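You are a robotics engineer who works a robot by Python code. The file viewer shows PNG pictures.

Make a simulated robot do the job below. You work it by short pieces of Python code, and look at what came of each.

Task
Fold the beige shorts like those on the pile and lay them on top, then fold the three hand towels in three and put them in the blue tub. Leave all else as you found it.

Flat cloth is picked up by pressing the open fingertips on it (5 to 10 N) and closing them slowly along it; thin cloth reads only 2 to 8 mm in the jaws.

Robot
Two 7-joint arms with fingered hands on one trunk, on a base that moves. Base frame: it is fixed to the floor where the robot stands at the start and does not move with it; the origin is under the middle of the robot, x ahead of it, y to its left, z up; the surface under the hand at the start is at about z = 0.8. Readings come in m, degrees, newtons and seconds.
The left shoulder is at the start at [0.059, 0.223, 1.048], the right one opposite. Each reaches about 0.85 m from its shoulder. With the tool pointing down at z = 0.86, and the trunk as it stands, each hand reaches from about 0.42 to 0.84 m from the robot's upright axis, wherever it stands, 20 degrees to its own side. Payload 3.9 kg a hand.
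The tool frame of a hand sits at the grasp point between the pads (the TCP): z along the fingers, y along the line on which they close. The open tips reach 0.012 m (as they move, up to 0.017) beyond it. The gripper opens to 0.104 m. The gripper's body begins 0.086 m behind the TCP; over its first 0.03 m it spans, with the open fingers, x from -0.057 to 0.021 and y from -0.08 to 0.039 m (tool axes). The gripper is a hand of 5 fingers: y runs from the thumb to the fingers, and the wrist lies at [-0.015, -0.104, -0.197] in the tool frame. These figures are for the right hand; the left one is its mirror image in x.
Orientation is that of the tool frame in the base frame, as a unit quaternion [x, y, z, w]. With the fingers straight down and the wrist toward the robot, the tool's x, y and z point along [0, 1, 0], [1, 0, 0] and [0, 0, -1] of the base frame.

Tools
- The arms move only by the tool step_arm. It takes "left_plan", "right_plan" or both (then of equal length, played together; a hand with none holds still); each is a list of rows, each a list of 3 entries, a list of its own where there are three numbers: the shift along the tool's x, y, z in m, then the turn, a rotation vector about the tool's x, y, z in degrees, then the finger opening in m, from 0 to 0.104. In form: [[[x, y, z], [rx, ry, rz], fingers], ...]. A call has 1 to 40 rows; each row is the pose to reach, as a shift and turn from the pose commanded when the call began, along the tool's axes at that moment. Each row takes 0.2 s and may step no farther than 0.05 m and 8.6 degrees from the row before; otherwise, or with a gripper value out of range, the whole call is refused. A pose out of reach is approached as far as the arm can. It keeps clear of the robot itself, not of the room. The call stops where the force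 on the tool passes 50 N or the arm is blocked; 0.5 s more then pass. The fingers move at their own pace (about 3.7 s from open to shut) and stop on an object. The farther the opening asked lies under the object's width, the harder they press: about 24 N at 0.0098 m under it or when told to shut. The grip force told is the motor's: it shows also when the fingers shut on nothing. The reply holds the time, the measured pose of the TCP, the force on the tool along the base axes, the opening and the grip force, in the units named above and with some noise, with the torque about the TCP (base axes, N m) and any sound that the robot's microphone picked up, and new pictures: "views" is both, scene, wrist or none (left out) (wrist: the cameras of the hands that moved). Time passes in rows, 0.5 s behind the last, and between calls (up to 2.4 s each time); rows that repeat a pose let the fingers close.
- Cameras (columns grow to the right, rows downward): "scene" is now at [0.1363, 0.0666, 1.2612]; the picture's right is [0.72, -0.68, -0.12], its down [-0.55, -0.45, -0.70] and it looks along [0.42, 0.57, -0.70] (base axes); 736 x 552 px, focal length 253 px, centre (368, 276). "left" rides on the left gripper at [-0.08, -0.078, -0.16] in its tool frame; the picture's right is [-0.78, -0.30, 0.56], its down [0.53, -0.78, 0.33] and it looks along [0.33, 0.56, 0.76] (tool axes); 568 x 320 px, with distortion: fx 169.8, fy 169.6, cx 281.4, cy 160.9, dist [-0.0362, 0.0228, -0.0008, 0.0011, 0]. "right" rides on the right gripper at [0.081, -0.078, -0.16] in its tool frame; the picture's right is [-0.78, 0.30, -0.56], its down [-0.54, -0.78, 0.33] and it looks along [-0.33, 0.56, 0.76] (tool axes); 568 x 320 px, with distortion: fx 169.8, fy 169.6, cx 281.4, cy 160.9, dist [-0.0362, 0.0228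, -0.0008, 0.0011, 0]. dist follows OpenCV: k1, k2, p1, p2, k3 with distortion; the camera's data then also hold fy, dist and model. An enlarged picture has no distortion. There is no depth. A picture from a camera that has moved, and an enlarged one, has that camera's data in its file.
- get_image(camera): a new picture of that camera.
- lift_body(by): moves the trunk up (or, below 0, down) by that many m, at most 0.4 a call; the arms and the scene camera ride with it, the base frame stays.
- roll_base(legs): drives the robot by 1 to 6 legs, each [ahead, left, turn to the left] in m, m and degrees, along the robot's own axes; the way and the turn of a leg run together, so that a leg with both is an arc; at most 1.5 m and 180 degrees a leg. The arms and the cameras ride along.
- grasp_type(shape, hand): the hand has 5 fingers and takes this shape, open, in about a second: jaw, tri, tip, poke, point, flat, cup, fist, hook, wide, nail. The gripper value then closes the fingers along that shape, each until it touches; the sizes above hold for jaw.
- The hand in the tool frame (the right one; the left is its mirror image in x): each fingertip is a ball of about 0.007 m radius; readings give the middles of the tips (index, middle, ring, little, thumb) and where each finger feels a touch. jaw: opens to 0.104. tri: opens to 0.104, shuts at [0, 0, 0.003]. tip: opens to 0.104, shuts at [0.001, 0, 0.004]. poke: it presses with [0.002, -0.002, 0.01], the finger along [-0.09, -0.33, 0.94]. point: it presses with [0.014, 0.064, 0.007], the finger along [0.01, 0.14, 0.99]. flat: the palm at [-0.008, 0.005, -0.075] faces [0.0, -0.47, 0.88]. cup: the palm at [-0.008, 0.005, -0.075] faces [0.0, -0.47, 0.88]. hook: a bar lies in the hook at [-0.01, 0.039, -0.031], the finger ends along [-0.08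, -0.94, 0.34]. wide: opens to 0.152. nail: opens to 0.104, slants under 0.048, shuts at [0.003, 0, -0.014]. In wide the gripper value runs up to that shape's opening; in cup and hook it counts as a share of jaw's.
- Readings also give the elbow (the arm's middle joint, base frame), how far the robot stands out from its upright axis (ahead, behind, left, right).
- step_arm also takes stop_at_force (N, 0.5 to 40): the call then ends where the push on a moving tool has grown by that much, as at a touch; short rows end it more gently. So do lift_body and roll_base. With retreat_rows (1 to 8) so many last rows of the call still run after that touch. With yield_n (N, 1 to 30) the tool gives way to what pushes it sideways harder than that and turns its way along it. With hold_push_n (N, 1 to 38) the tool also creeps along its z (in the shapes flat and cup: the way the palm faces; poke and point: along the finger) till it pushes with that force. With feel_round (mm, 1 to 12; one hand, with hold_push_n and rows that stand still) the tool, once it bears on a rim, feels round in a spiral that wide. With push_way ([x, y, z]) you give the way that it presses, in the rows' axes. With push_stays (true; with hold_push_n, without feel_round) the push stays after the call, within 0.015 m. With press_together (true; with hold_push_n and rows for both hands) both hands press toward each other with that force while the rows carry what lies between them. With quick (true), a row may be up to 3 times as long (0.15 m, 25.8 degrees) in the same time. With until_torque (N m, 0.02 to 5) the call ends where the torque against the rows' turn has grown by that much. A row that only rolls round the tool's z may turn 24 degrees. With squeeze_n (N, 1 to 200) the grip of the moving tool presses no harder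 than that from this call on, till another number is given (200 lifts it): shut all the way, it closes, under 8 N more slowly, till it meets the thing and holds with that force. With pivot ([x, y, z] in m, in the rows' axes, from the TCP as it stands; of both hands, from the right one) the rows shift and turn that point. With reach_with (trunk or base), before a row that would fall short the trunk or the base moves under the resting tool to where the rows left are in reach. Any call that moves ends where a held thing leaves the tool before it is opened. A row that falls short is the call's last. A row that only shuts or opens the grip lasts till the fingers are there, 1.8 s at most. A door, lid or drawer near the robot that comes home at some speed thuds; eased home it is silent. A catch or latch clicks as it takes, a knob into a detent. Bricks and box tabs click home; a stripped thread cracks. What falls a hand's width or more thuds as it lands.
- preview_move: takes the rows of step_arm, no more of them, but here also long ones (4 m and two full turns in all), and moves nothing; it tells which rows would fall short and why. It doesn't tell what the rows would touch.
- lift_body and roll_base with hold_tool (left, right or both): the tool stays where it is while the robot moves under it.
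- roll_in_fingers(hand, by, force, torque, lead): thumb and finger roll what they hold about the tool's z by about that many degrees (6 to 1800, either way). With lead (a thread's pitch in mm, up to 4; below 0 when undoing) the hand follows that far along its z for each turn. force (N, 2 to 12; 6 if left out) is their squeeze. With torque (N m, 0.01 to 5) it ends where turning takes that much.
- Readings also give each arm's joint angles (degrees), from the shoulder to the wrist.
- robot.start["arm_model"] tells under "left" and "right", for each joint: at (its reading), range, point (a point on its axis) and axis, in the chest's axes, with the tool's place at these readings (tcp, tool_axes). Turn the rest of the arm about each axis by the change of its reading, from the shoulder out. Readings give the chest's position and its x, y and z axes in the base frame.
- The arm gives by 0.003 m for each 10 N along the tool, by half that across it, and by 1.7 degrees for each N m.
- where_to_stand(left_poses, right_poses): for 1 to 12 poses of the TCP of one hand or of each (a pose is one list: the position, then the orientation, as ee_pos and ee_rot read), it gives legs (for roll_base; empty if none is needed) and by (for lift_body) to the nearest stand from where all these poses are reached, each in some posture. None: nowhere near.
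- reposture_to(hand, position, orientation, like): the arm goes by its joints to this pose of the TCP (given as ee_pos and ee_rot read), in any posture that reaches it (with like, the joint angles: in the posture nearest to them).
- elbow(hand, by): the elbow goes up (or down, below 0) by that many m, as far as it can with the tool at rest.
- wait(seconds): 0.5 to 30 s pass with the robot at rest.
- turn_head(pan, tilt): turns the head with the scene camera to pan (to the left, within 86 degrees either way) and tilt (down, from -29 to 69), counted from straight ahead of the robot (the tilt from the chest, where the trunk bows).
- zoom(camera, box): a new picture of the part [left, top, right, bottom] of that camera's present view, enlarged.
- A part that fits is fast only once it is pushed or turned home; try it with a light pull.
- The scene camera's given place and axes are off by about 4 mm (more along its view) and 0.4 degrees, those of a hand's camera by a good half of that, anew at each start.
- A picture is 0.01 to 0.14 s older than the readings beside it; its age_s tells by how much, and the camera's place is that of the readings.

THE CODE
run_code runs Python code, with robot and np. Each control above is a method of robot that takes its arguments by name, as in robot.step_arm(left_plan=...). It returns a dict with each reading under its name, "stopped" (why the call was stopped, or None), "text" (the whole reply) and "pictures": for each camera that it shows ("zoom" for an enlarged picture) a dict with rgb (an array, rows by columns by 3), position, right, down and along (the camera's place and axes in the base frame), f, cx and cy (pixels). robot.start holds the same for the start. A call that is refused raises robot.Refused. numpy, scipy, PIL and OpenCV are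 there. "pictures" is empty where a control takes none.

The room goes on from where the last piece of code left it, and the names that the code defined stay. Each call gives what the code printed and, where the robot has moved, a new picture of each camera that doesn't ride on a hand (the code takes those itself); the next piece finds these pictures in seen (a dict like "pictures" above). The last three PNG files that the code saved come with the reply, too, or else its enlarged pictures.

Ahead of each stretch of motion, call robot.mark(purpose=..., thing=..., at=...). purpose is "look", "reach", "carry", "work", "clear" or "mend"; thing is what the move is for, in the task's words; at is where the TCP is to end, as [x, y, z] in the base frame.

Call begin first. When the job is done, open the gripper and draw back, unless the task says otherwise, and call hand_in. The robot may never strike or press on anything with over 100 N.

Request:
begin()

```text
The code runs in /workdir/runs/start0.
clock: 0.0
left_ee_pos: [0.3661, 0.4249, 0.9855]
left_ee_rot: [0.706, 0.708, 0.0, 0.0]
left_contact_force: [0.0, 0.0, 0.0]
left_ft_torque: [0.0, 0.0, 0.0]
left_opening: 0.1038
left_gripper_force: 0.1
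left_shape: jaw
left_fingertips: [[-0.0055, 0.0582, 0.0027], [0.0106, 0.0595, 0.0044], [0.0277, 0.0603, 0.0003], [0.0428, 0.057, -0.0196], [-0.0001, -0.059, 0.0021]]
left_joint angles: [63.8, 111.8, -34.5, 125.6, 98.4, -65.2, 24.1]
left_elbow: [-0.022, 0.531, 1.127]
right_ee_pos: [0.431, 0.0699, 0.9909]
right_ee_rot: [0.707, 0.707, -0.001, 0.0]
right_contact_force: [0.0, 0.0, 0.0]
right_ft_torque: [0.0, 0.0, 0.0]
right_opening: 0.1038
right_gripper_force: 0.0
right_shape: jaw
right_fingertips: [[0.0061, 0.0578, 0.0031], [-0.0108, 0.0582, 0.0041], [-0.0277, 0.0593, 0.0003], [-0.0436, 0.0571, -0.0189], [0.0003, -0.0593, 0.0019]]
right_joint angles: [125.7, 8.1, -88.3, 106.6, -100.4, 93.2, -82.0]
right_elbow: [0.352, -0.249, 1.192]
trunk travel left (down, up): [-0.173, 0.218]
robot x, y, heading: [-0.0017, 0.0005, -0.0]
stands out: [0.51, 0.42, 0.61, 0.3]
chest position: [0.0199, 0.0023, 1.0546]
chest axes: [[0.9854, -0.0004, -0.1702], [0.0, 1.0, -0.0022], [0.1702, 0.0022, 0.9854]]
head pan, tilt: [47.0, 38.0]
at 0 s; pictures: scene
```

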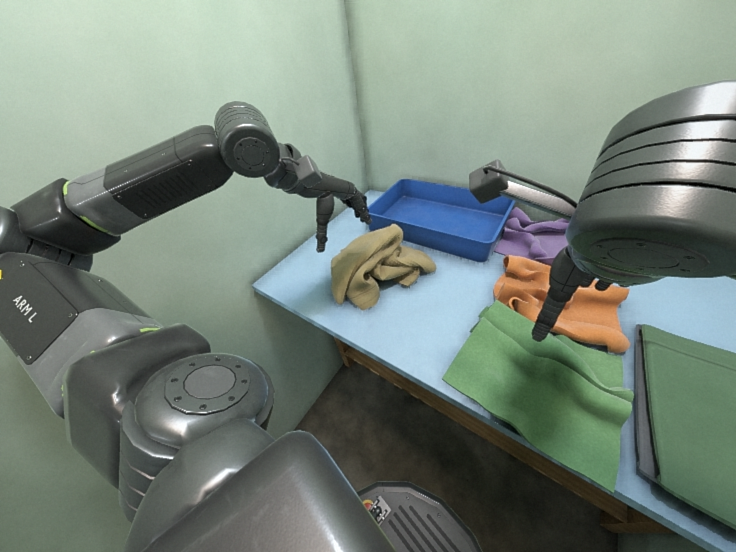

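```python
import numpy as np, cv2
from PIL import Image
print(robot.start.keys())
print(robot.start['arm_model'])
p=robot.start['pictures']['scene']
print({k:v for k,v in p.items() if k!='rgb'})
l=robot.get_image(camera='left'); r=robot.get_image(camera='right')
print(l['text'])
Image.fromarray(l['pictures']['left']['rgb']).save('l.png')
Image.fromarray(r['pictures']['right']['rgb']).save('r.png')
z=robot.zoom(camera='scene',box=[240,150,736,552])
Image.fromarray(z['pictures']['zoom']['rgb']).save('z.png')
print({k:v for k,v in z['pictures']['zoom'].items() if k!='rgb'}, z['pictures']['zoom']['rgb'].shape)
print([m for m in dir(robot) if not m.startswith('_')])
```

```text
dict_keys(['stopped', 'text', 'clock', 'left_ee_pos', 'left_ee_rot', 'left_contact_force', 'left_ft_torque', 'left_opening', 'left_gripper_force', 'left_shape', 'left_fingertips', 'left_joint angles', 'left_elbow', 'right_ee_pos', 'right_ee_rot', 'right_contact_force', 'right_ft_torque', 'right_opening', 'right_gripper_force', 'right_shape', 'right_fingertips', 'right_joint angles', 'right_elbow', 'trunk travel left (down, up)', 'robot x, y, heading', 'stands out', 'chest position', 'chest axes', 'head pan, tilt', 'pictures', 'arm_model'])
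{'left': {'at': [63.76, 111.79, -34.48, 125.61, 98.45, -65.18, 24.15], 'range': [[-66.0, 170.0], [-23.0, 147.0], [-147.0, 147.0], [2.0, 144.0], [-164.0, 164.0], [-115.0, 115.0], [-172.0, 172.0]], 'point': [[0.0391, 0.1512, 0.0009], [0.0391, 0.2207, 0.001], [0.0063, 0.3119, 0.0173], [-0.0534, 0.5289, 0.0655], [0.0354, 0.5107, 0.1048], [0.215, 0.4346, 0.1698], [0.2552, 0.4348, 0.1322]], 'axis': [[0.0004, -1.0, -0.0022], [0.4416, -0.0018, 0.8972], [0.3334, -0.928, -0.166], [0.4367, 0.3081, -0.8452], [-0.8735, 0.3701, -0.3164], [-0.2772, -0.9122, -0.3018], [-0.73, -0.0043, 0.6835]], 'slides': [False, False, False, False, False, False, False], 'tcp': [0.3518, 0.4205, -0.0066], 'tool_axes': [[-0.0026, 1.0, 0.0035], [0.9852, 0.002, 0.1717], [0.1716, 0.0039, -0.9852]]}, 'right': {'at': [125.72, 8.07, -88.27, 106.57, -100.37, 93.23, -81.97], 'range': [[-66.0, 170.0], [-23.0, 147.0], [-147.0, 147.0], [2.0, 144.0], [-164.0, 164.0], [-115.0, 115.0], [-172.0, 172.0]], 'point': [[0.0393, -0.1559, 0.0002], [0.0393, -0.2254, 0.0], [0.1182, -0.2393, 0.0569], [0.3044, -0.2519, 0.1917], [0.3071, -0.1533, 0.1975], [0.2788, 0.05, 0.185], [0.3189, 0.0501, 0.1473]], 'axis': [[0.0004, -1.0, -0.0022], [0.5844, 0.002, -0.8115], [0.8035, -0.1413, 0.5783], [-0.5876, -0.032, 0.8085], [-0.1373, 0.9887, -0.0607], [-0.6786, -0.1385, -0.7213], [0.7282, 0.002, -0.6854]], 'slides': [False, False, False, False, False, False, False], 'tcp': [0.4151, 0.0655, 0.0083], 'tool_axes': [[-0.0007, 1.0, 0.0021], [0.9856, 0.0003, 0.1691], [0.169, 0.0022, -0.9856]]}}
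{'position': array([0.1363, 0.0666, 1.2612]), 'right': array([ 0.7207, -0.6822, -0.123 ]), 'down': array([-0.5479, -0.4519, -0.704 ]), 'along': array([ 0.4247,  0.5748, -0.6995]), 'f': 253.2, 'cx': 368.0, 'cy': 276.0, 'age_s': 0.019}
taken
{'position': array([0.1363, 0.0666, 1.2612]), 'right': array([ 0.7207, -0.6822, -0.123 ]), 'down': array([-0.5479, -0.4519, -0.704 ]), 'along': array([ 0.4247,  0.5748, -0.6995]), 'f': 347.6, 'cx': 230.7, 'cy': 173.0, 'age_s': 0.019} (552, 736, 3)
['Refused', 'start']
at 0 s; pictures: l.png, r.png, z.png
```

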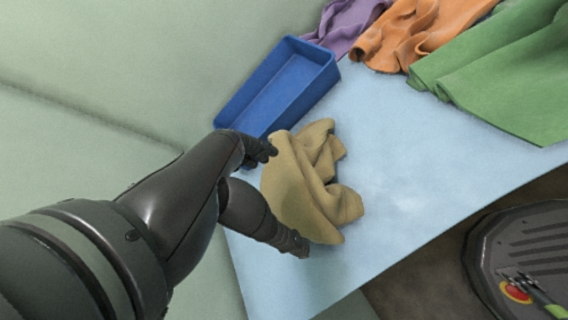

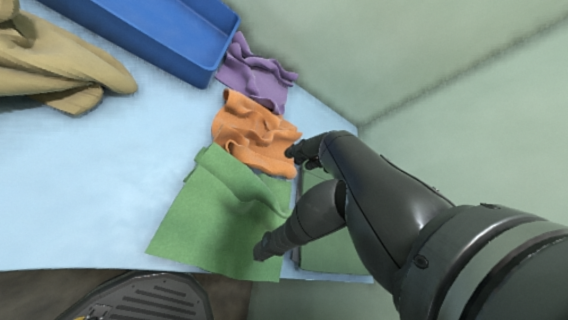

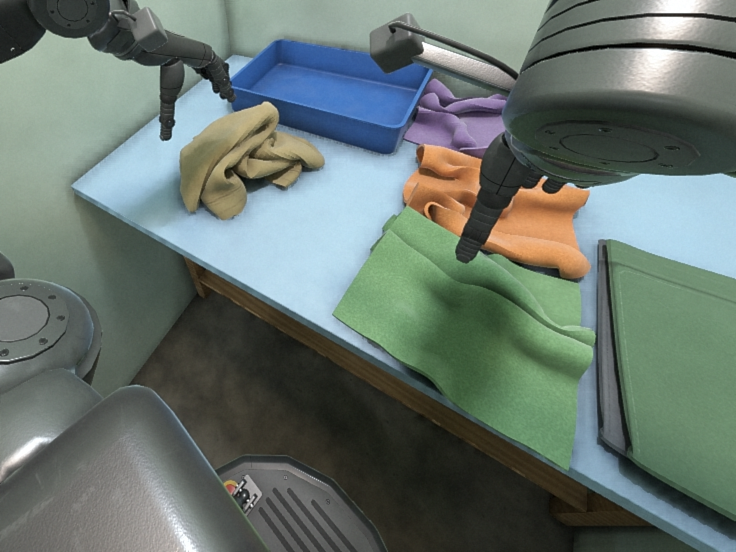

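```python
robot.mark(purpose='look',thing='pile of shorts',at=[0.431,0.07,0.991])
r=robot.turn_head(pan=-20,tilt=42)
print(r['text'])
```

```text
clock: 1.8
left_ee_pos: [0.366, 0.4253, 0.9852]
left_ee_rot: [0.706, 0.708, -0.001, 0.001]
left_contact_force: [0.0, 0.1, -0.2]
left_ft_torque: [-0.02, -0.01, -0.01]
left_opening: 0.1038
left_gripper_force: 0.1
left_shape: jaw
left_fingertips: [[-0.0055, 0.0582, 0.0027], [0.0106, 0.0595, 0.0044], [0.0277, 0.0603, 0.0003], [0.0428, 0.057, -0.0196], [-0.0001, -0.059, 0.0021]]
left_joint angles: [63.8, 111.9, -34.6, 125.5, 98.5, -65.1, 24.0]
left_elbow: [-0.022, 0.531, 1.127]
right_ee_pos: [0.431, 0.0702, 0.991]
right_ee_rot: [0.707, 0.707, -0.002, 0.001]
right_contact_force: [-0.1, -0.1, 0.1]
right_ft_torque: [0.01, 0.0, 0.0]
right_opening: 0.1038
right_gripper_force: 0.1
right_shape: jaw
right_fingertips: [[0.0061, 0.0578, 0.0031], [-0.0108, 0.0582, 0.0041], [-0.0277, 0.0593, 0.0003], [-0.0436, 0.0571, -0.0189], [0.0003, -0.0593, 0.0019]]
right_joint angles: [125.7, 8.0, -88.3, 106.4, -100.3, 93.3, -82.0]
right_elbow: [0.352, -0.249, 1.192]
trunk travel left (down, up): [-0.173, 0.218]
robot x, y, heading: [-0.0017, 0.0005, -0.0]
stands out: [0.51, 0.42, 0.61, 0.3]
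chest position: [0.0199, 0.0023, 1.0546]
chest axes: [[0.9854, -0.0004, -0.1702], [0.0, 1.0, -0.0022], [0.1702, 0.0021, 0.9854]]
head pan, tilt: [-20.0, 42.1]
at 2 s; pictures: scene
```

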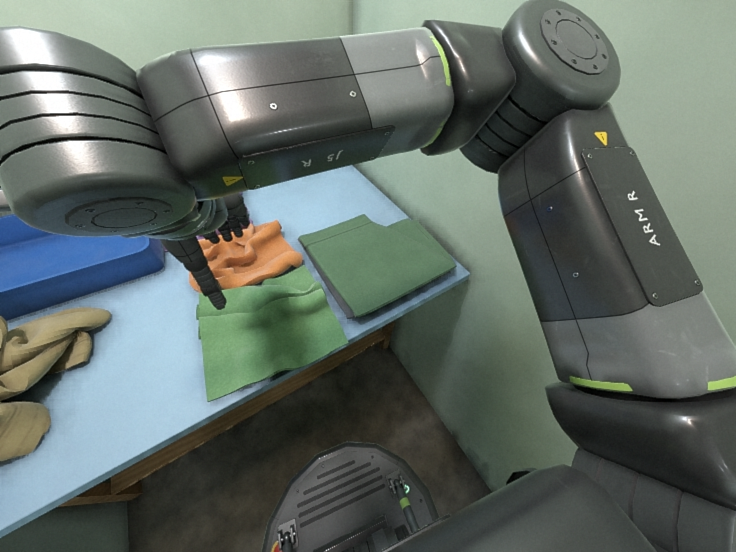

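```python
def save(pic,name): Image.fromarray(pic['rgb']).save(name)
def ray(pic,u,v):
    if 'dist' in pic and pic['dist'] is not None and np.any(pic['dist']):
        K=np.array([[pic.get('fx',pic['f']),0,pic['cx']],[0,pic.get('fy',pic['f']),pic['cy']],[0,0,1.]])
        x,y=cv2.undistortPoints(np.array([[[u,v]]],float),K,np.array(pic['dist'],float))[0,0]
    else:
        x,y=(u-pic['cx'])/pic['f'],(v-pic['cy'])/pic['f']
    return np.array(pic['right'])*x+np.array(pic['down'])*y+np.array(pic['along'])
def hit(pic,u,v,z=0.8):
    d=ray(pic,u,v); o=np.array(pic['position']); return o+d*(z-o[2])/d[2]
def proj(pic,P):
    P=np.asarray(P,float); d=P-np.array(pic['position'])
    X=d@np.array(pic['right']);Y=d@np.array(pic['down']);Z=d@np.array(pic['along'])
    Zs=np.where(Z>1e-3,Z,np.nan)
    x=X/Zs;y=Y/Zs
    if 'dist' in pic and pic['dist'] is not None:
        k1,k2,p1,p2,k3=pic['dist']; r2=x*x+y*y
        s=1+k1*r2+k2*r2*r2+k3*r2**3
        x,y=x*s+2*p1*x*y+p2*(r2+2*x*x), y*s+p1*(r2+2*y*y)+2*p2*x*y
    return np.stack([x*pic['f']+pic['cx'],y*pic.get('fy',pic['f'])+pic['cy']],-1)
def top(pic,z=0.8,xr=(0.25,1.15),yr=(-0.8,0.95),res=0.0015,grid=0.1,name=None):
    xs=np.arange(xr[1],xr[0],-res); ys=np.arange(yr[1],yr[0],-res)
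    Yg,Xg=np.meshgrid(ys,xs)
    uv=proj(pic,np.stack([Xg,Yg,np.full_like(Xg,z)],-1))
    uv=np.nan_to_num(uv,nan=-10).astype(np.float32)
    im=cv2.remap(pic['rgb'],uv[...,0]-0.5*0,uv[...,1]-0.5*0,cv2.INTER_CUBIC)
    im=np.ascontiguousarray(im)
    if grid:
        ov=im.copy()
        for x in np.arange(np.ceil(xr[0]/grid)*grid,xr[1],grid):
            r_=int(round((xr[1]-x)/res)); cv2.line(ov,(0,r_),(im.shape[1],r_),(255,255,255),1)
        for y in np.arange(np.ceil(yr[0]/grid)*grid,yr[1],grid):
            c_=int(round((yr[1]-y)/res)); cv2.line(ov,(c_,0),(c_,im.shape[0]),(255,255,255),1)
        im=cv2.addWeighted(im,0.72,ov,0.28,0)
        for x in np.arange(np.ceil(xr[0]/grid)*grid,xr[1],grid):
            r_=int(round((xr[1]-x)/res)); cv2.putText(im,'%.2f'%x,(2,r_-2),0,0.4,(255,255,0),1)
        for y in np.arange(np.ceil(yr[0]/grid)*grid,yr[1],grid):
            c_=int(round((yr[1]-y)/res)); cv2.putText(im,'%.2f'%y,(c_+2,12),0,0.4,(255,255,0),1)
    if name: Image.fromarray(im).save(name)
    return im
S0=robot.start['pictures']['scene']; S1=seen['scene']
print({k:v for k,v in S1.items() if k!='rgb'})
print({k:v for k,v in l['pictures']['left'].items() if k!='rgb'})
top(S0,name='t0.png'); top(S1,name='t1.png')
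Zp=robot.zoom(camera='scene',box=[285,195,475,335])['pictures']['zoom']; save(Zp,'z.png')
```

```text
{'position': array([ 0.1548, -0.0263,  1.252 ]), 'right': array([-0.3373, -0.9395,  0.0603]), 'down': array([-0.7469,  0.2281, -0.6246]), 'along': array([ 0.573 , -0.2557, -0.7786]), 'f': 253.2, 'cx': 368.0, 'cy': 276.0, 'age_s': 0.039}
{'position': array([0.2871, 0.3454, 1.146 ]), 'right': array([-0.2949, -0.7766, -0.5567]), 'down': array([-0.7777,  0.5336, -0.3324]), 'along': array([ 0.5551,  0.3349, -0.7614]), 'f': 169.8, 'cx': 281.4, 'cy': 160.9, 'fy': 169.6, 'dist': array([-0.0362,  0.0228, -0.0008,  0.0011,  0.    ]), 'model': 'radial', 'age_s': 0.056}
at 2 s; pictures: t0.png, t1.png, z.png
```

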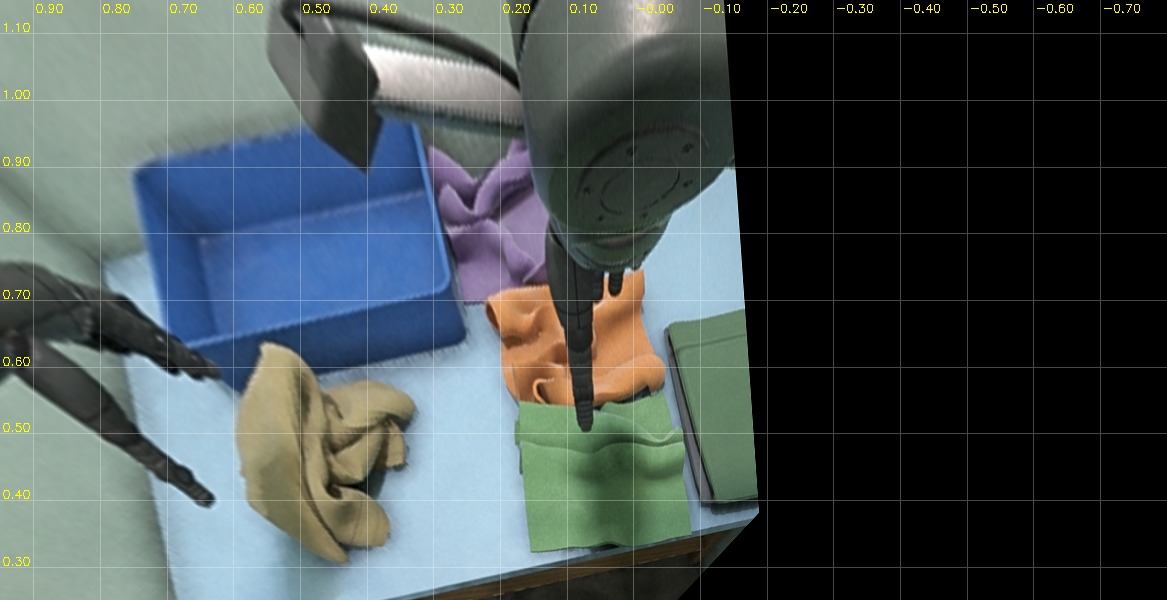

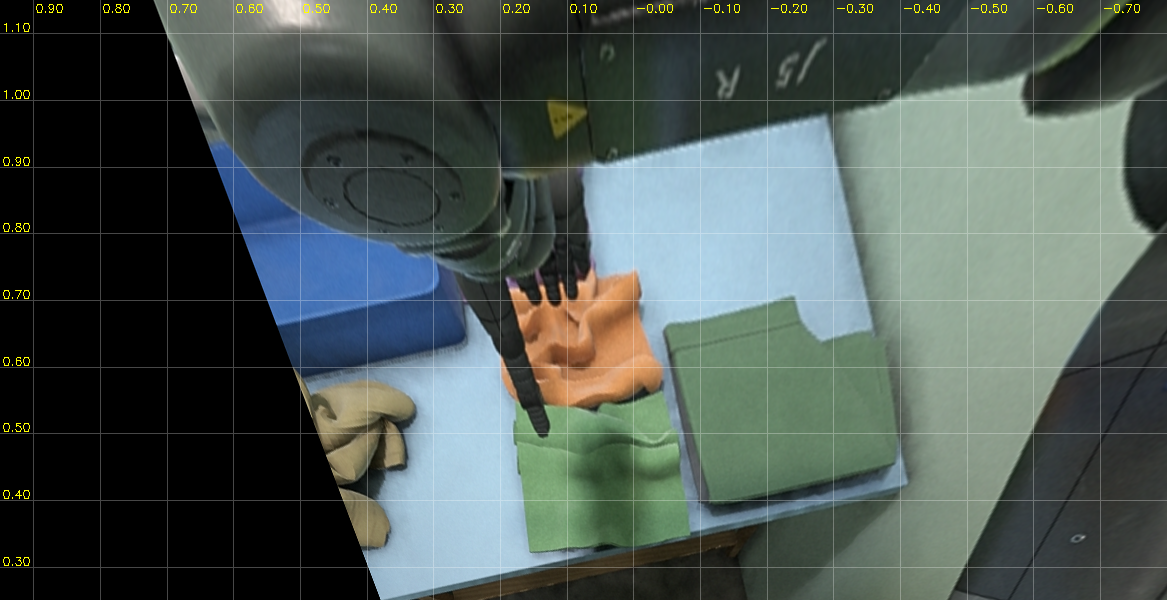

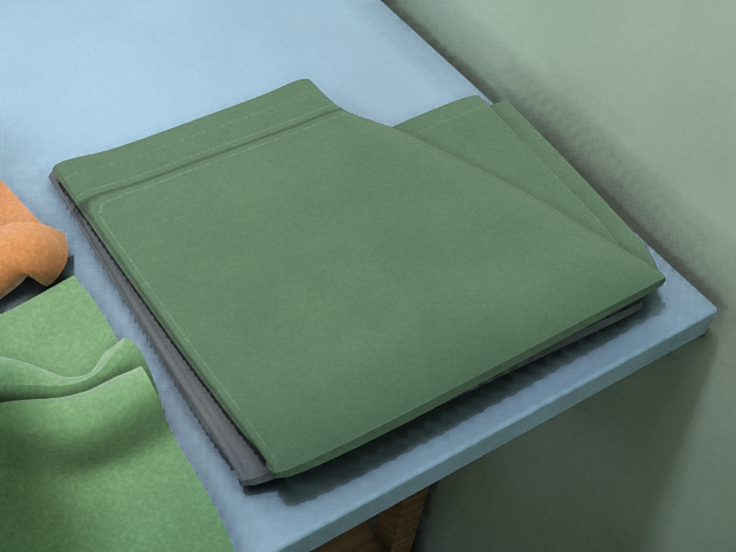

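```python
a=robot.zoom(camera='scene',box=[375,205,475,280])['pictures']['zoom']; save(a,'a.png')
b=robot.zoom(camera='scene',box=[290,225,400,325])['pictures']['zoom']; save(b,'b.png')
top(Zp,z=0.825,xr=(0.3,0.8),yr=(-0.5,0.05),res=0.0006,grid=0.05,name='c.png')
```

```text
at 2 s; pictures: a.png, b.png, c.png
```

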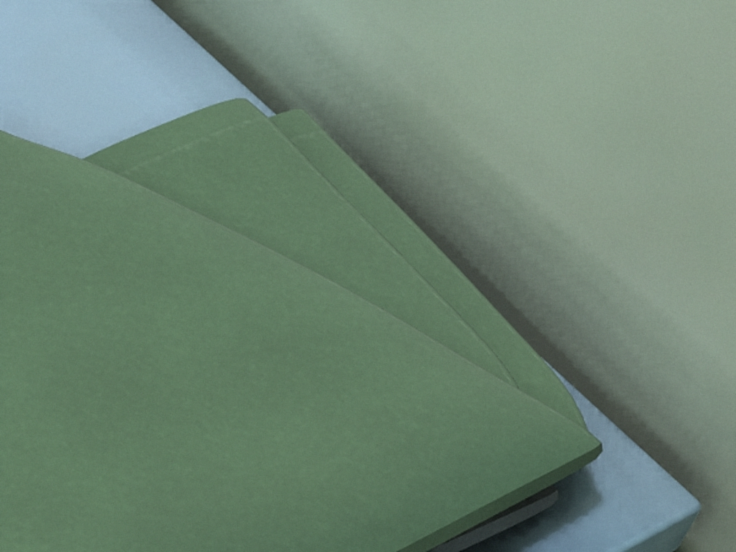

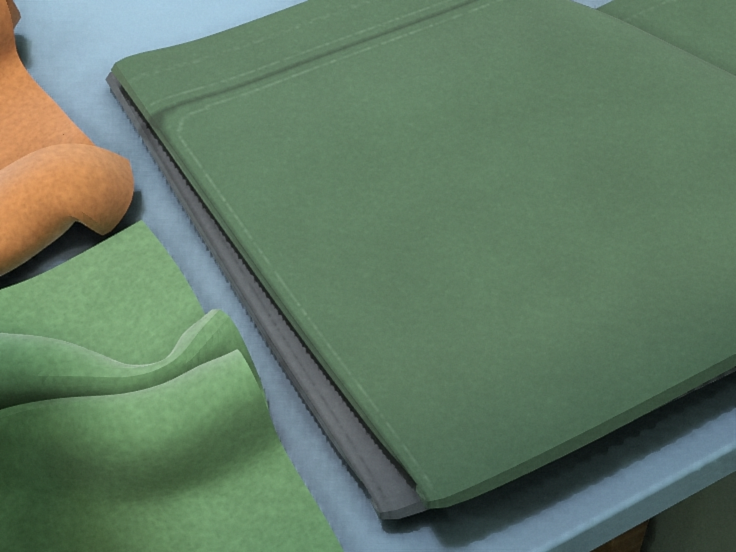

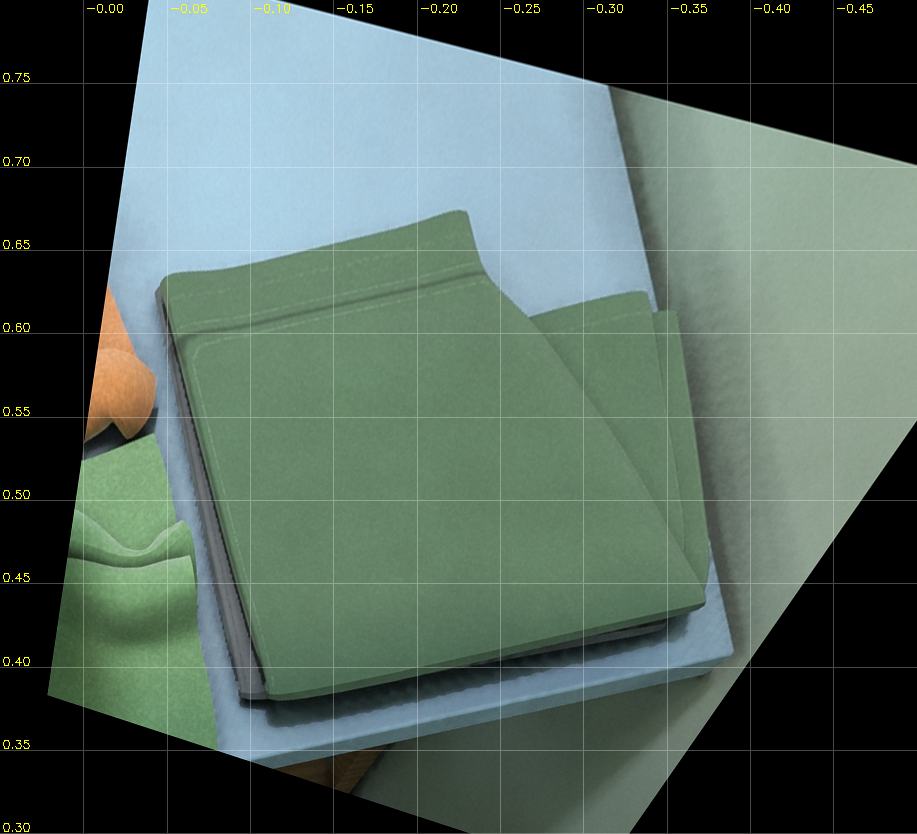

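```python
L0=l['pictures']['left']; R0=robot.get_image(camera='right')['pictures']['right']
def tri(obs):
    A=np.zeros((3,3));b=np.zeros(3)
    for pic,u,v in obs:
        d=ray(pic,u,v);d/=np.linalg.norm(d);M=np.eye(3)-np.outer(d,d);A+=M;b+=M@np.array(pic['position'])
    P=np.linalg.solve(A,b)
    return P,[np.round(proj(p,P)-[u,v],1) for p,u,v in obs]
np.set_printoptions(precision=3,suppress=True)
print('green corner',tri([(S0,443,378),(S1,208,401),(R0,146,252),(L0,541,147)]))
print('green corner2',tri([(S0,615,490),(S1,348,342),(R0,279,283)]))
print('far right corner',tri([(S1,352,165),(R0,357,127)]))
for n,pp in [('nr',(S1,469,273)),('fr',(S1,352,165)),('nl',(S0,252,287)),('fl',(S0,369,190)),('edge',(S1,0,530)),('edge',(S0,700,542))]:
    print(n,hit(*pp,z=0.8))
for n,pp in [('rw',(S1,390,348)),('rw',(S1,490,490)),('lw',(S0,345,365)),('lw',(S0,295,430)),('base',(S1,350,443))]:
    print(n,hit(*pp,z=0.0))
print('base front', [hit(S1,350,443,z=z) for z in (0.1,0.2,0.3)])
for c in [(S0,404,179),(S0,367,207),(S0,493,243),(S0,516,198)]:
    print('tub rim',hit(*c,z=0.87))
print(tri([(S0,493,243),(R0,212,72),(L0,334,55)]))
print(tri([(S0,404,179),(L0,214,122)]))
print(tri([(S0,516,198),(R0,239,17),(L0,287,36)]))
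zl=robot.zoom(camera='left',box=[230,100,400,260])['pictures']['zoom']; save(zl,'a.png')
zr=robot.zoom(camera='right',box=[0,0,200,150])['pictures']['zoom']; save(zr,'b.png')
zs=robot.zoom(camera='scene',box=[0,290,200,470])['pictures']['zoom']; save(zs,'c.png')
```

```text
green corner (array([0.325, 0.154, 0.798]), [array([-0.6,  0. ]), array([ 1.1, -1.6]), array([-0.7, -1. ]), array([3.3, 0.8])])
green corner2 (array([ 0.345, -0.083,  0.815]), [array([0.7, 1.4]), array([-0.1, -1.7]), array([-1.2,  0.7])])
far right corner (array([ 1.008, -0.298,  0.793]), [array([-0.5, -3.1]), array([-1.7,  1.7])])
nr [ 0.425 -0.409  0.8  ]
fr [ 0.974 -0.29   0.8  ]
nl [0.185 0.661 0.8  ]
fl [0.75  0.793 0.8  ]
edge [0.25  0.379 0.8  ]
edge [ 0.365 -0.162  0.8  ]
rw [ 0.591 -0.385  0.   ]
rw [-0.062 -0.532  0.   ]
lw [ 0.361  0.711 -0.   ]
lw [0.002 0.64  0.   ]
base [ 0.264 -0.067  0.   ]
base front [array([ 0.255, -0.063,  0.1  ]), array([ 0.247, -0.06 ,  0.2  ]), array([ 0.238, -0.057,  0.3  ])]
tub rim [0.781 0.636 0.87 ]
tub rim [0.577 0.607 0.87 ]
tub rim [0.635 0.24  0.87 ]
tub rim [0.852 0.289 0.87 ]
(array([0.659, 0.249, 0.856]), [array([ 0.4, -1.7]), array([ 0.6, -0.4]), array([1.4, 1.9])])
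(array([0.827, 0.676, 0.848]), [array([ 0.1, -1.5]), array([1.3, 0.8])])
(array([0.879, 0.299, 0.862]), [array([ 0.3, -2.4]), array([-0.1,  1.6]), array([0.7, 0.8])])
at 2 s; pictures: a.png, b.png, c.png
```

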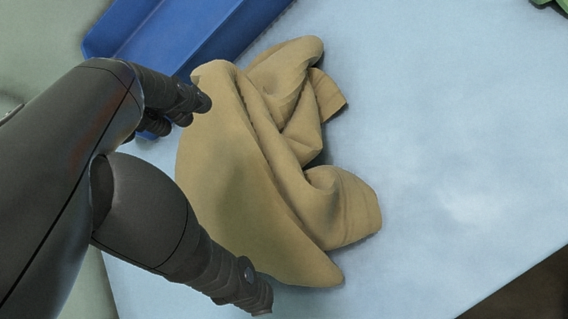

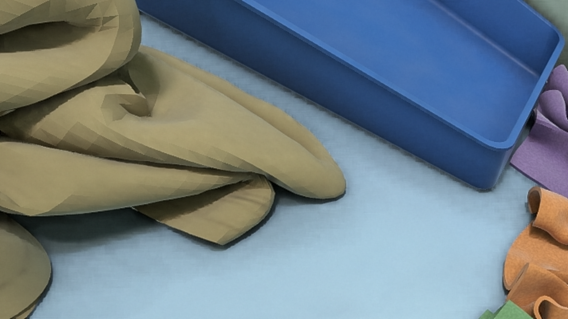

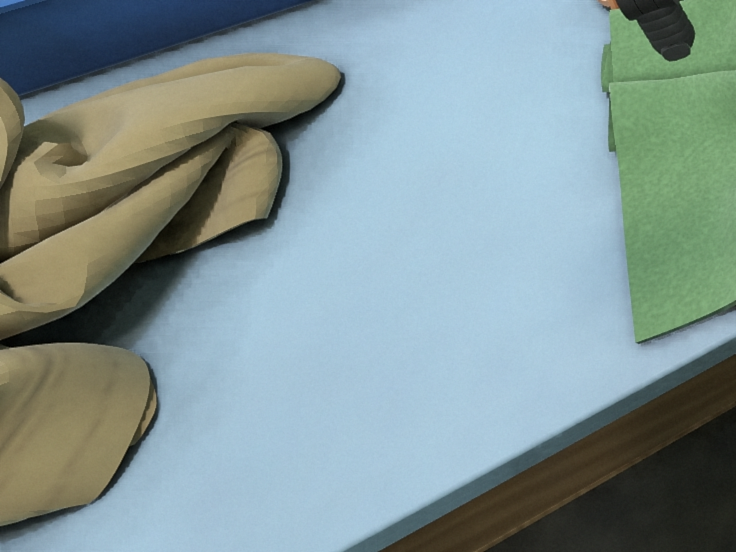

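```python
robot.mark(purpose='look',thing='beige shorts',at=[0.366,0.425,0.985])
r=robot.turn_head(pan=42,tilt=42)
S2=r['pictures']['scene']
c=proj(S2,[0.45,0.47,0.82]); print(c)
Z2=robot.zoom(camera='scene',box=[c[0]-72,c[1]-54,c[0]+72,c[1]+54])['pictures']['zoom']; save(Z2,'a.png')
pv=robot.preview_move(left_plan=[[[0,0,0.1],[0,0,0],0.05]])
print(pv)
```

```text
[348.494 239.255]
{'stopped': None, 'text': 'every row is in reach\nleft fingertips at the last pose, as now bent (base frame): [[0.424, 0.418, 0.884], [0.425, 0.435, 0.883], [0.426, 0.452, 0.887], [0.423, 0.467, 0.906], [0.307, 0.424, 0.885]]', 'every row is in reach': '', 'left fingertips at the last pose, as now bent (base frame)': [[0.424, 0.418, 0.884], [0.425, 0.435, 0.883], [0.426, 0.452, 0.887], [0.423, 0.467, 0.906], [0.307, 0.424, 0.885]], 'pictures': {}}
at 4 s; pictures: scene, a.png
```

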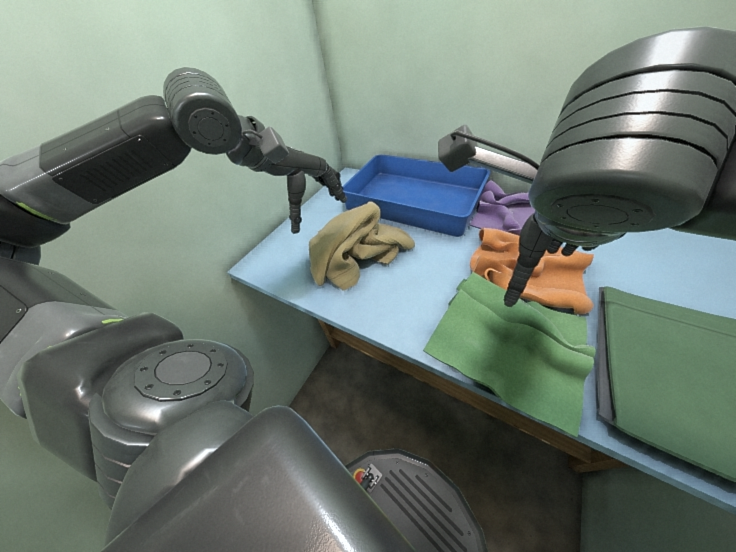

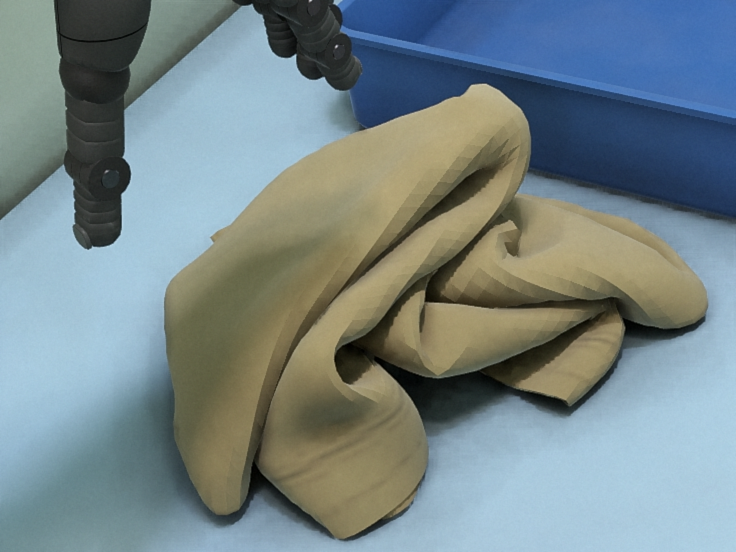

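```python
def zoomat(cam,pic,P,w):
    c=proj(pic,P); H,W=pic['rgb'].shape[:2]; h=w*H/W
    x0=min(max(c[0]-w/2,0),W-w); y0=min(max(c[1]-h/2,0),H-h)
    return robot.zoom(camera=cam,box=[float(x0),float(y0),float(x0+w),float(y0+h)])['pictures']['zoom']
def enh(im,lo=1,hi=99.5):
    g=im.astype(np.float32); a,b=np.percentile(g,lo),np.percentile(g,hi)
    return np.clip((g-a)/(b-a)*255,0,255).astype(np.uint8)
A=hit(Z2,350,480,0.81);B=hit(Z2,570,370,0.805);print(A,B)
L0=robot.get_image(camera='left')['pictures']['left']; R0=robot.get_image(camera='right')['pictures']['right']
def clahe(im):
    lab=cv2.cvtColor(im,cv2.COLOR_RGB2LAB); lab[...,0]=cv2.createCLAHE(3.0,(4,4)).apply(lab[...,0]); return cv2.cvtColor(lab,cv2.COLOR_LAB2RGB)
za=zoomat('scene',S2,A,60); zb=zoomat('scene',S2,B,60)
Image.fromarray(np.hstack([clahe(za['rgb']),clahe(zb['rgb'])])).save('a.png')
zla=zoomat('left',L0,A,90); zlb=zoomat('left',L0,B,90); zra=zoomat('right',R0,A,90); zrb=zoomat('right',R0,B,110)
Image.fromarray(np.vstack([np.hstack([clahe(zla['rgb']),clahe(zlb['rgb'])]),np.hstack([clahe(zra['rgb']),clahe(zrb['rgb'])])])).save('b.png')
zt=zoomat('scene',S2,[0.55,0.08,0.81],330); save(zt,'c.png')
```

```text
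[0.352 0.388 0.81 ] [0.468 0.353 0.805]
at 4 s; pictures: a.png, b.png, c.png
```

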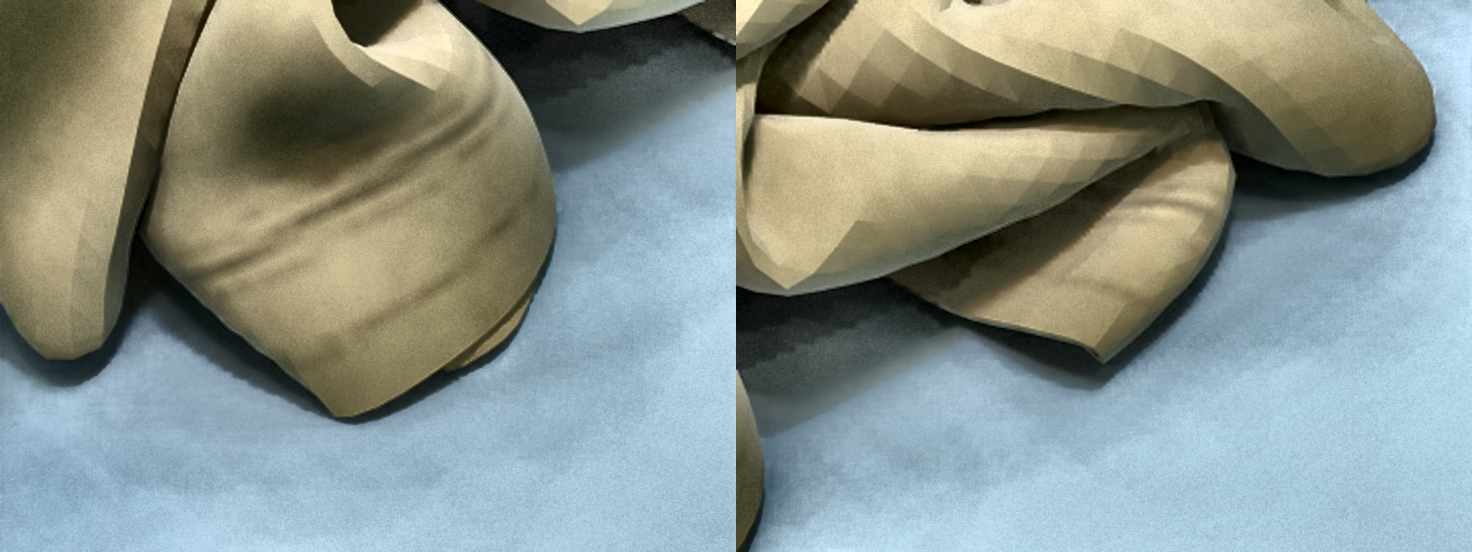

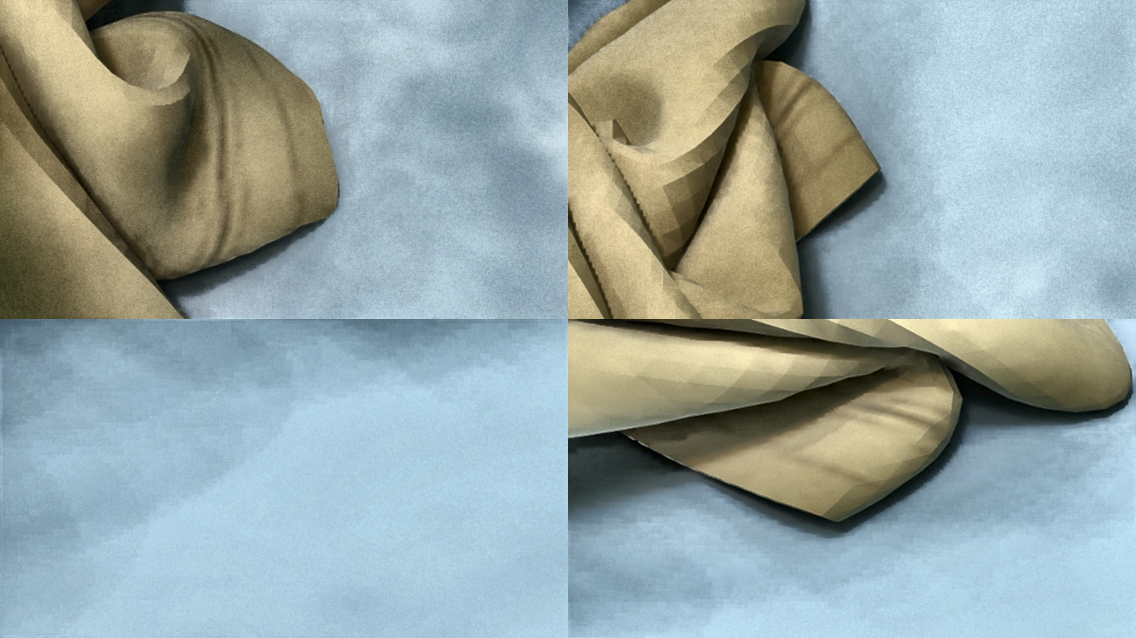

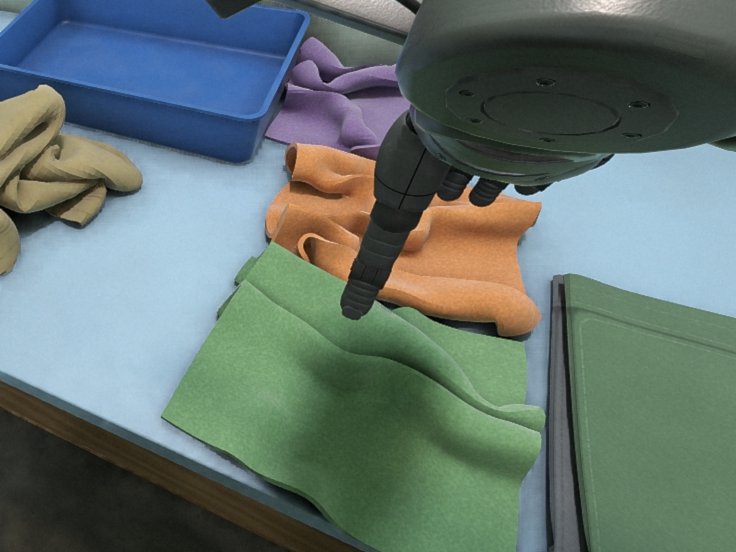

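```python
from scipy.spatial.transform import Rotation as Rot, Slerp
print('A corner',tri([(za,338,417),(zla,335,212)]))
print('A groove left',tri([(za,195,277),(zla,210,265)]))
print('A under',tri([(za,527,285),(zla,320,105)]))
print('B corner',tri([(zb,1102-736,362),(zlb,880-568,172),(zrb,838-568,521-320)]))
print('B groove',tri([(zb,1215-736,210),(zlb,815-568,85),(zrb,948-568,420-320)]))
# table frame
TH=np.radians(12.6); O=np.array([0.425,-0.409,0]); U=np.array([np.cos(TH),np.sin(TH),0]); V=np.array([-np.sin(TH),np.cos(TH),0]); ZZ=np.array([0,0,1.])
RT=np.stack([U,V,ZZ],1)
def W(u,v,z=0.8): return O+U*u+V*v+ZZ*z
def T(P): return (np.asarray(P,float)-O)@RT
def ttop(pic,z=0.8,ur=(-0.08,0.62),vr=(-0.05,1.15),res=0.001,grid=0.1,name=None,ret=False):
    us=np.arange(ur[1],ur[0],-res); vs=np.arange(vr[1],vr[0],-res)
    Vg,Ug=np.meshgrid(vs,us)
    P=O+Ug[...,None]*U+Vg[...,None]*V+ZZ*z
    pics=pic if isinstance(pic,list) else [pic]
    im=np.zeros(Ug.shape+(3,),np.uint8)
    for p in pics:
        uv=np.nan_to_num(proj(p,P),nan=-10).astype(np.float32)-0.5
        H,Wd=p['rgb'].shape[:2]
        m=(uv[...,0]>=0)&(uv[...,0]<=Wd-1)&(uv[...,1]>=0)&(uv[...,1]<=H-1)
        src=p['rgb']
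        if p['f']*res/0.6>1.8: src=cv2.GaussianBlur(src,(0,0),p['f']*res/0.6*0.35)
        im[m]=cv2.remap(src,uv[...,0],uv[...,1],cv2.INTER_CUBIC)[m]
    if grid:
        ov=im.copy()
        gu=np.arange(np.ceil(ur[0]/grid)*grid,ur[1],grid); gv=np.arange(np.ceil(vr[0]/grid)*grid,vr[1],grid)
        for x in gu:
            r_=int(round((ur[1]-x)/res)); cv2.line(ov,(0,r_),(im.shape[1],r_),(255,255,255),1)
        for y in gv:
            c_=int(round((vr[1]-y)/res)); cv2.line(ov,(c_,0),(c_,im.shape[0]),(255,255,255),1)
        im=cv2.addWeighted(im,0.75,ov,0.25,0)
        for x in gu: cv2.putText(im,'%.2f'%x,(2,int(round((ur[1]-x)/res))-2),0,0.42,(255,0,0),1)
        for y in gv: cv2.putText(im,'%.2f'%y,(int(round((vr[1]-y)/res))+2,12),0,0.42,(255,0,0),1)
    if name: Image.fromarray(im).save(name)
    return im
ttop([S1,S2,zt,Z2],name='a.png')
ttop([Z2,za,zb],z=0.81,ur=(0.0,0.4),vr=(0.62,1.05),res=0.0005,grid=0.05,name='b.png')
ttop([zl,zla,zlb],z=0.81,ur=(0.0,0.4),vr=(0.62,1.05),res=0.0005,grid=0.05,name='c.png')
```

```text
A corner (array([0.336, 0.386, 0.784]), [array([ 3.7, -1.8]), array([0.3, 2.7])])
A groove left (array([0.336, 0.423, 0.8  ]), [array([-1.6,  0.5]), array([-0.1, -1.2])])
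A under (array([0.368, 0.369, 0.801]), [array([-25.7,  13. ]), array([ -2.2, -18.8])])
B corner (array([0.461, 0.348, 0.793]), [array([  2.5, -15.2]), array([2.9, 8. ]), array([8. , 3.8])])
B groove (array([0.503, 0.35 , 0.801]), [array([  5.5, -14.1]), array([-2.2,  3.6]), array([1.9, 9.4])])
at 4 s; pictures: a.png, b.png, c.png
```

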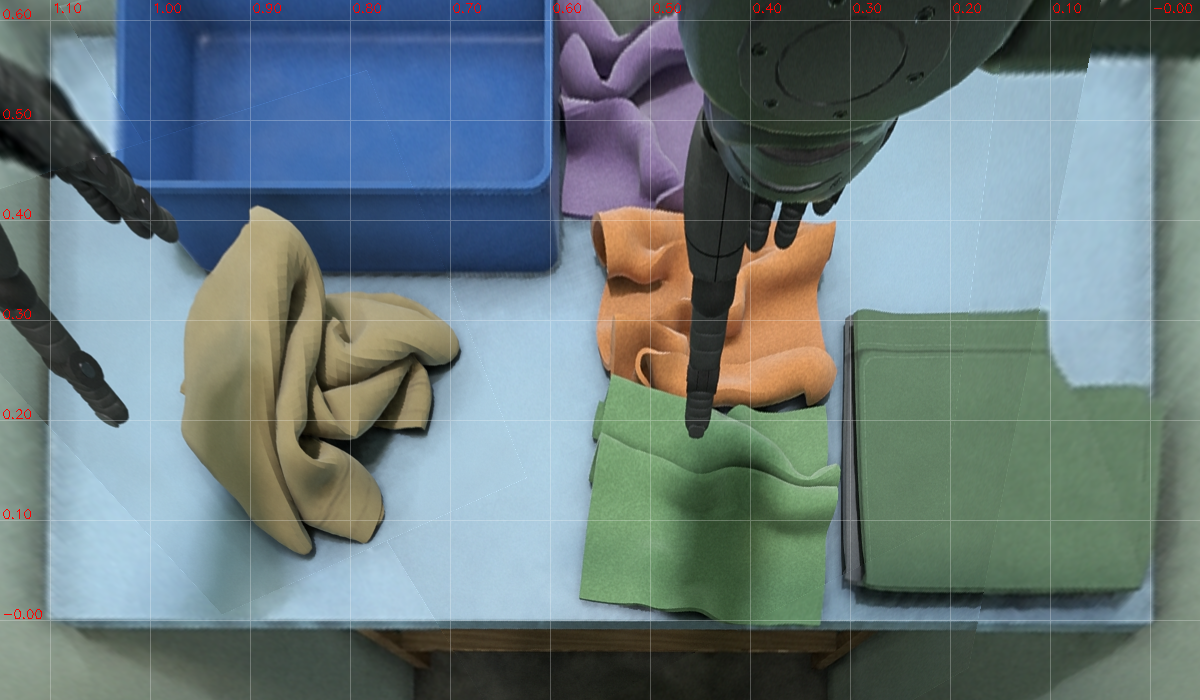

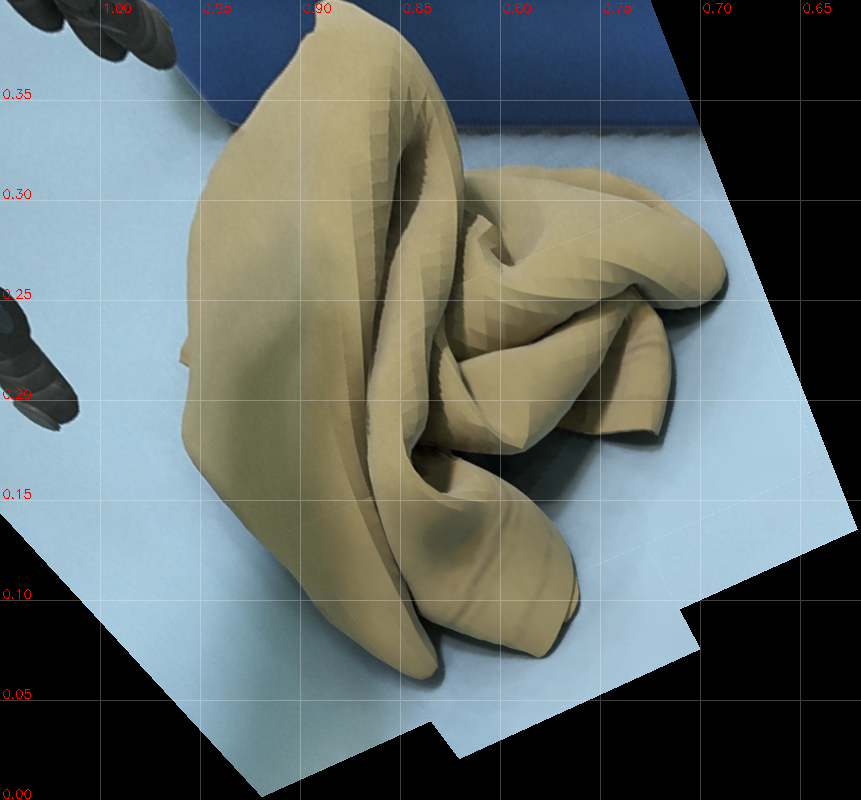

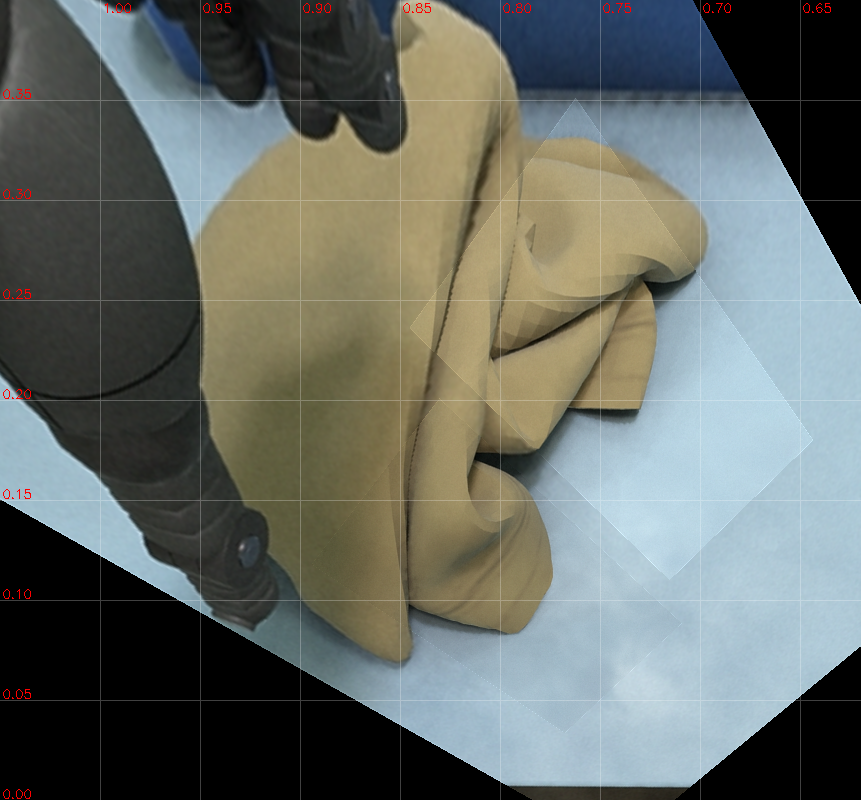

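```python
AM=robot.start['arm_model']; ST=r
def chest(st): return np.array(st['chest position']), np.array(st['chest axes']).T
C0p,C0R=chest(robot.start)
def fk(hand,q,ch):
    m=AM[hand]; Rm=np.eye(3); t=np.zeros(3); pts=[];axs=[]
    for i in range(7):
        a=np.array(m['axis'][i]); a/=np.linalg.norm(a); p=np.array(m['point'][i])
        pts.append(Rm@p+t); axs.append(Rm@a)
        Ri=Rot.from_rotvec(a*np.radians(q[i]-m['at'][i])).as_matrix()
        t=Rm@(p-Ri@p)+t; Rm=Rm@Ri
    tcp=Rm@np.array(m['tcp'])+t; Rt=Rm@np.array(m['tool_axes']).T
    cp,cR=ch
    return cp+cR@tcp, cR@Rt, np.array([cp+cR@p for p in pts]), np.array([cR@a for a in axs])
for h in ('left','right'):
    p,Rt,pts,_=fk(h,ST[h+'_joint angles'],chest(ST)); print(h,p,ST[h+'_ee_pos'],'\n',Rt,'\n',pts,ST[h+'_elbow'])
print(ST['chest position'],ST['chest axes'])
```

```text
left [0.365 0.423 0.987] [0.366, 0.4252, 0.9851] 
 [[-0.     1.     0.001]
 [ 1.     0.     0.001]
 [ 0.001  0.001 -1.   ]] 
 [[ 0.059  0.153  1.048]
 [ 0.059  0.223  1.048]
 [ 0.029  0.314  1.07 ]
 [-0.022  0.531  1.127]
 [ 0.073  0.513  1.151]
 [ 0.261  0.437  1.184]
 [ 0.294  0.437  1.14 ]] [-0.022, 0.531, 1.127]
right [0.43  0.068 0.992] [0.431, 0.0702, 0.991] 
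 [[ 0.     1.    -0.003]
 [ 1.    -0.    -0.002]
 [-0.002 -0.003 -1.   ]] 
 [[ 0.059 -0.154  1.048]
 [ 0.059 -0.223  1.048]
 [ 0.146 -0.237  1.091]
 [ 0.353 -0.249  1.192]
 [ 0.356 -0.15   1.197]
 [ 0.326  0.053  1.189]
 [ 0.359  0.053  1.145]] [0.352, -0.249, 1.192]
[0.0199, 0.0023, 1.0546] [[0.9854, -0.0004, -0.1702], [0.0, 1.0, -0.0022], [0.1702, 0.0022, 0.9854]]
at 4 s; pictures: none, as the robot has not moved
```

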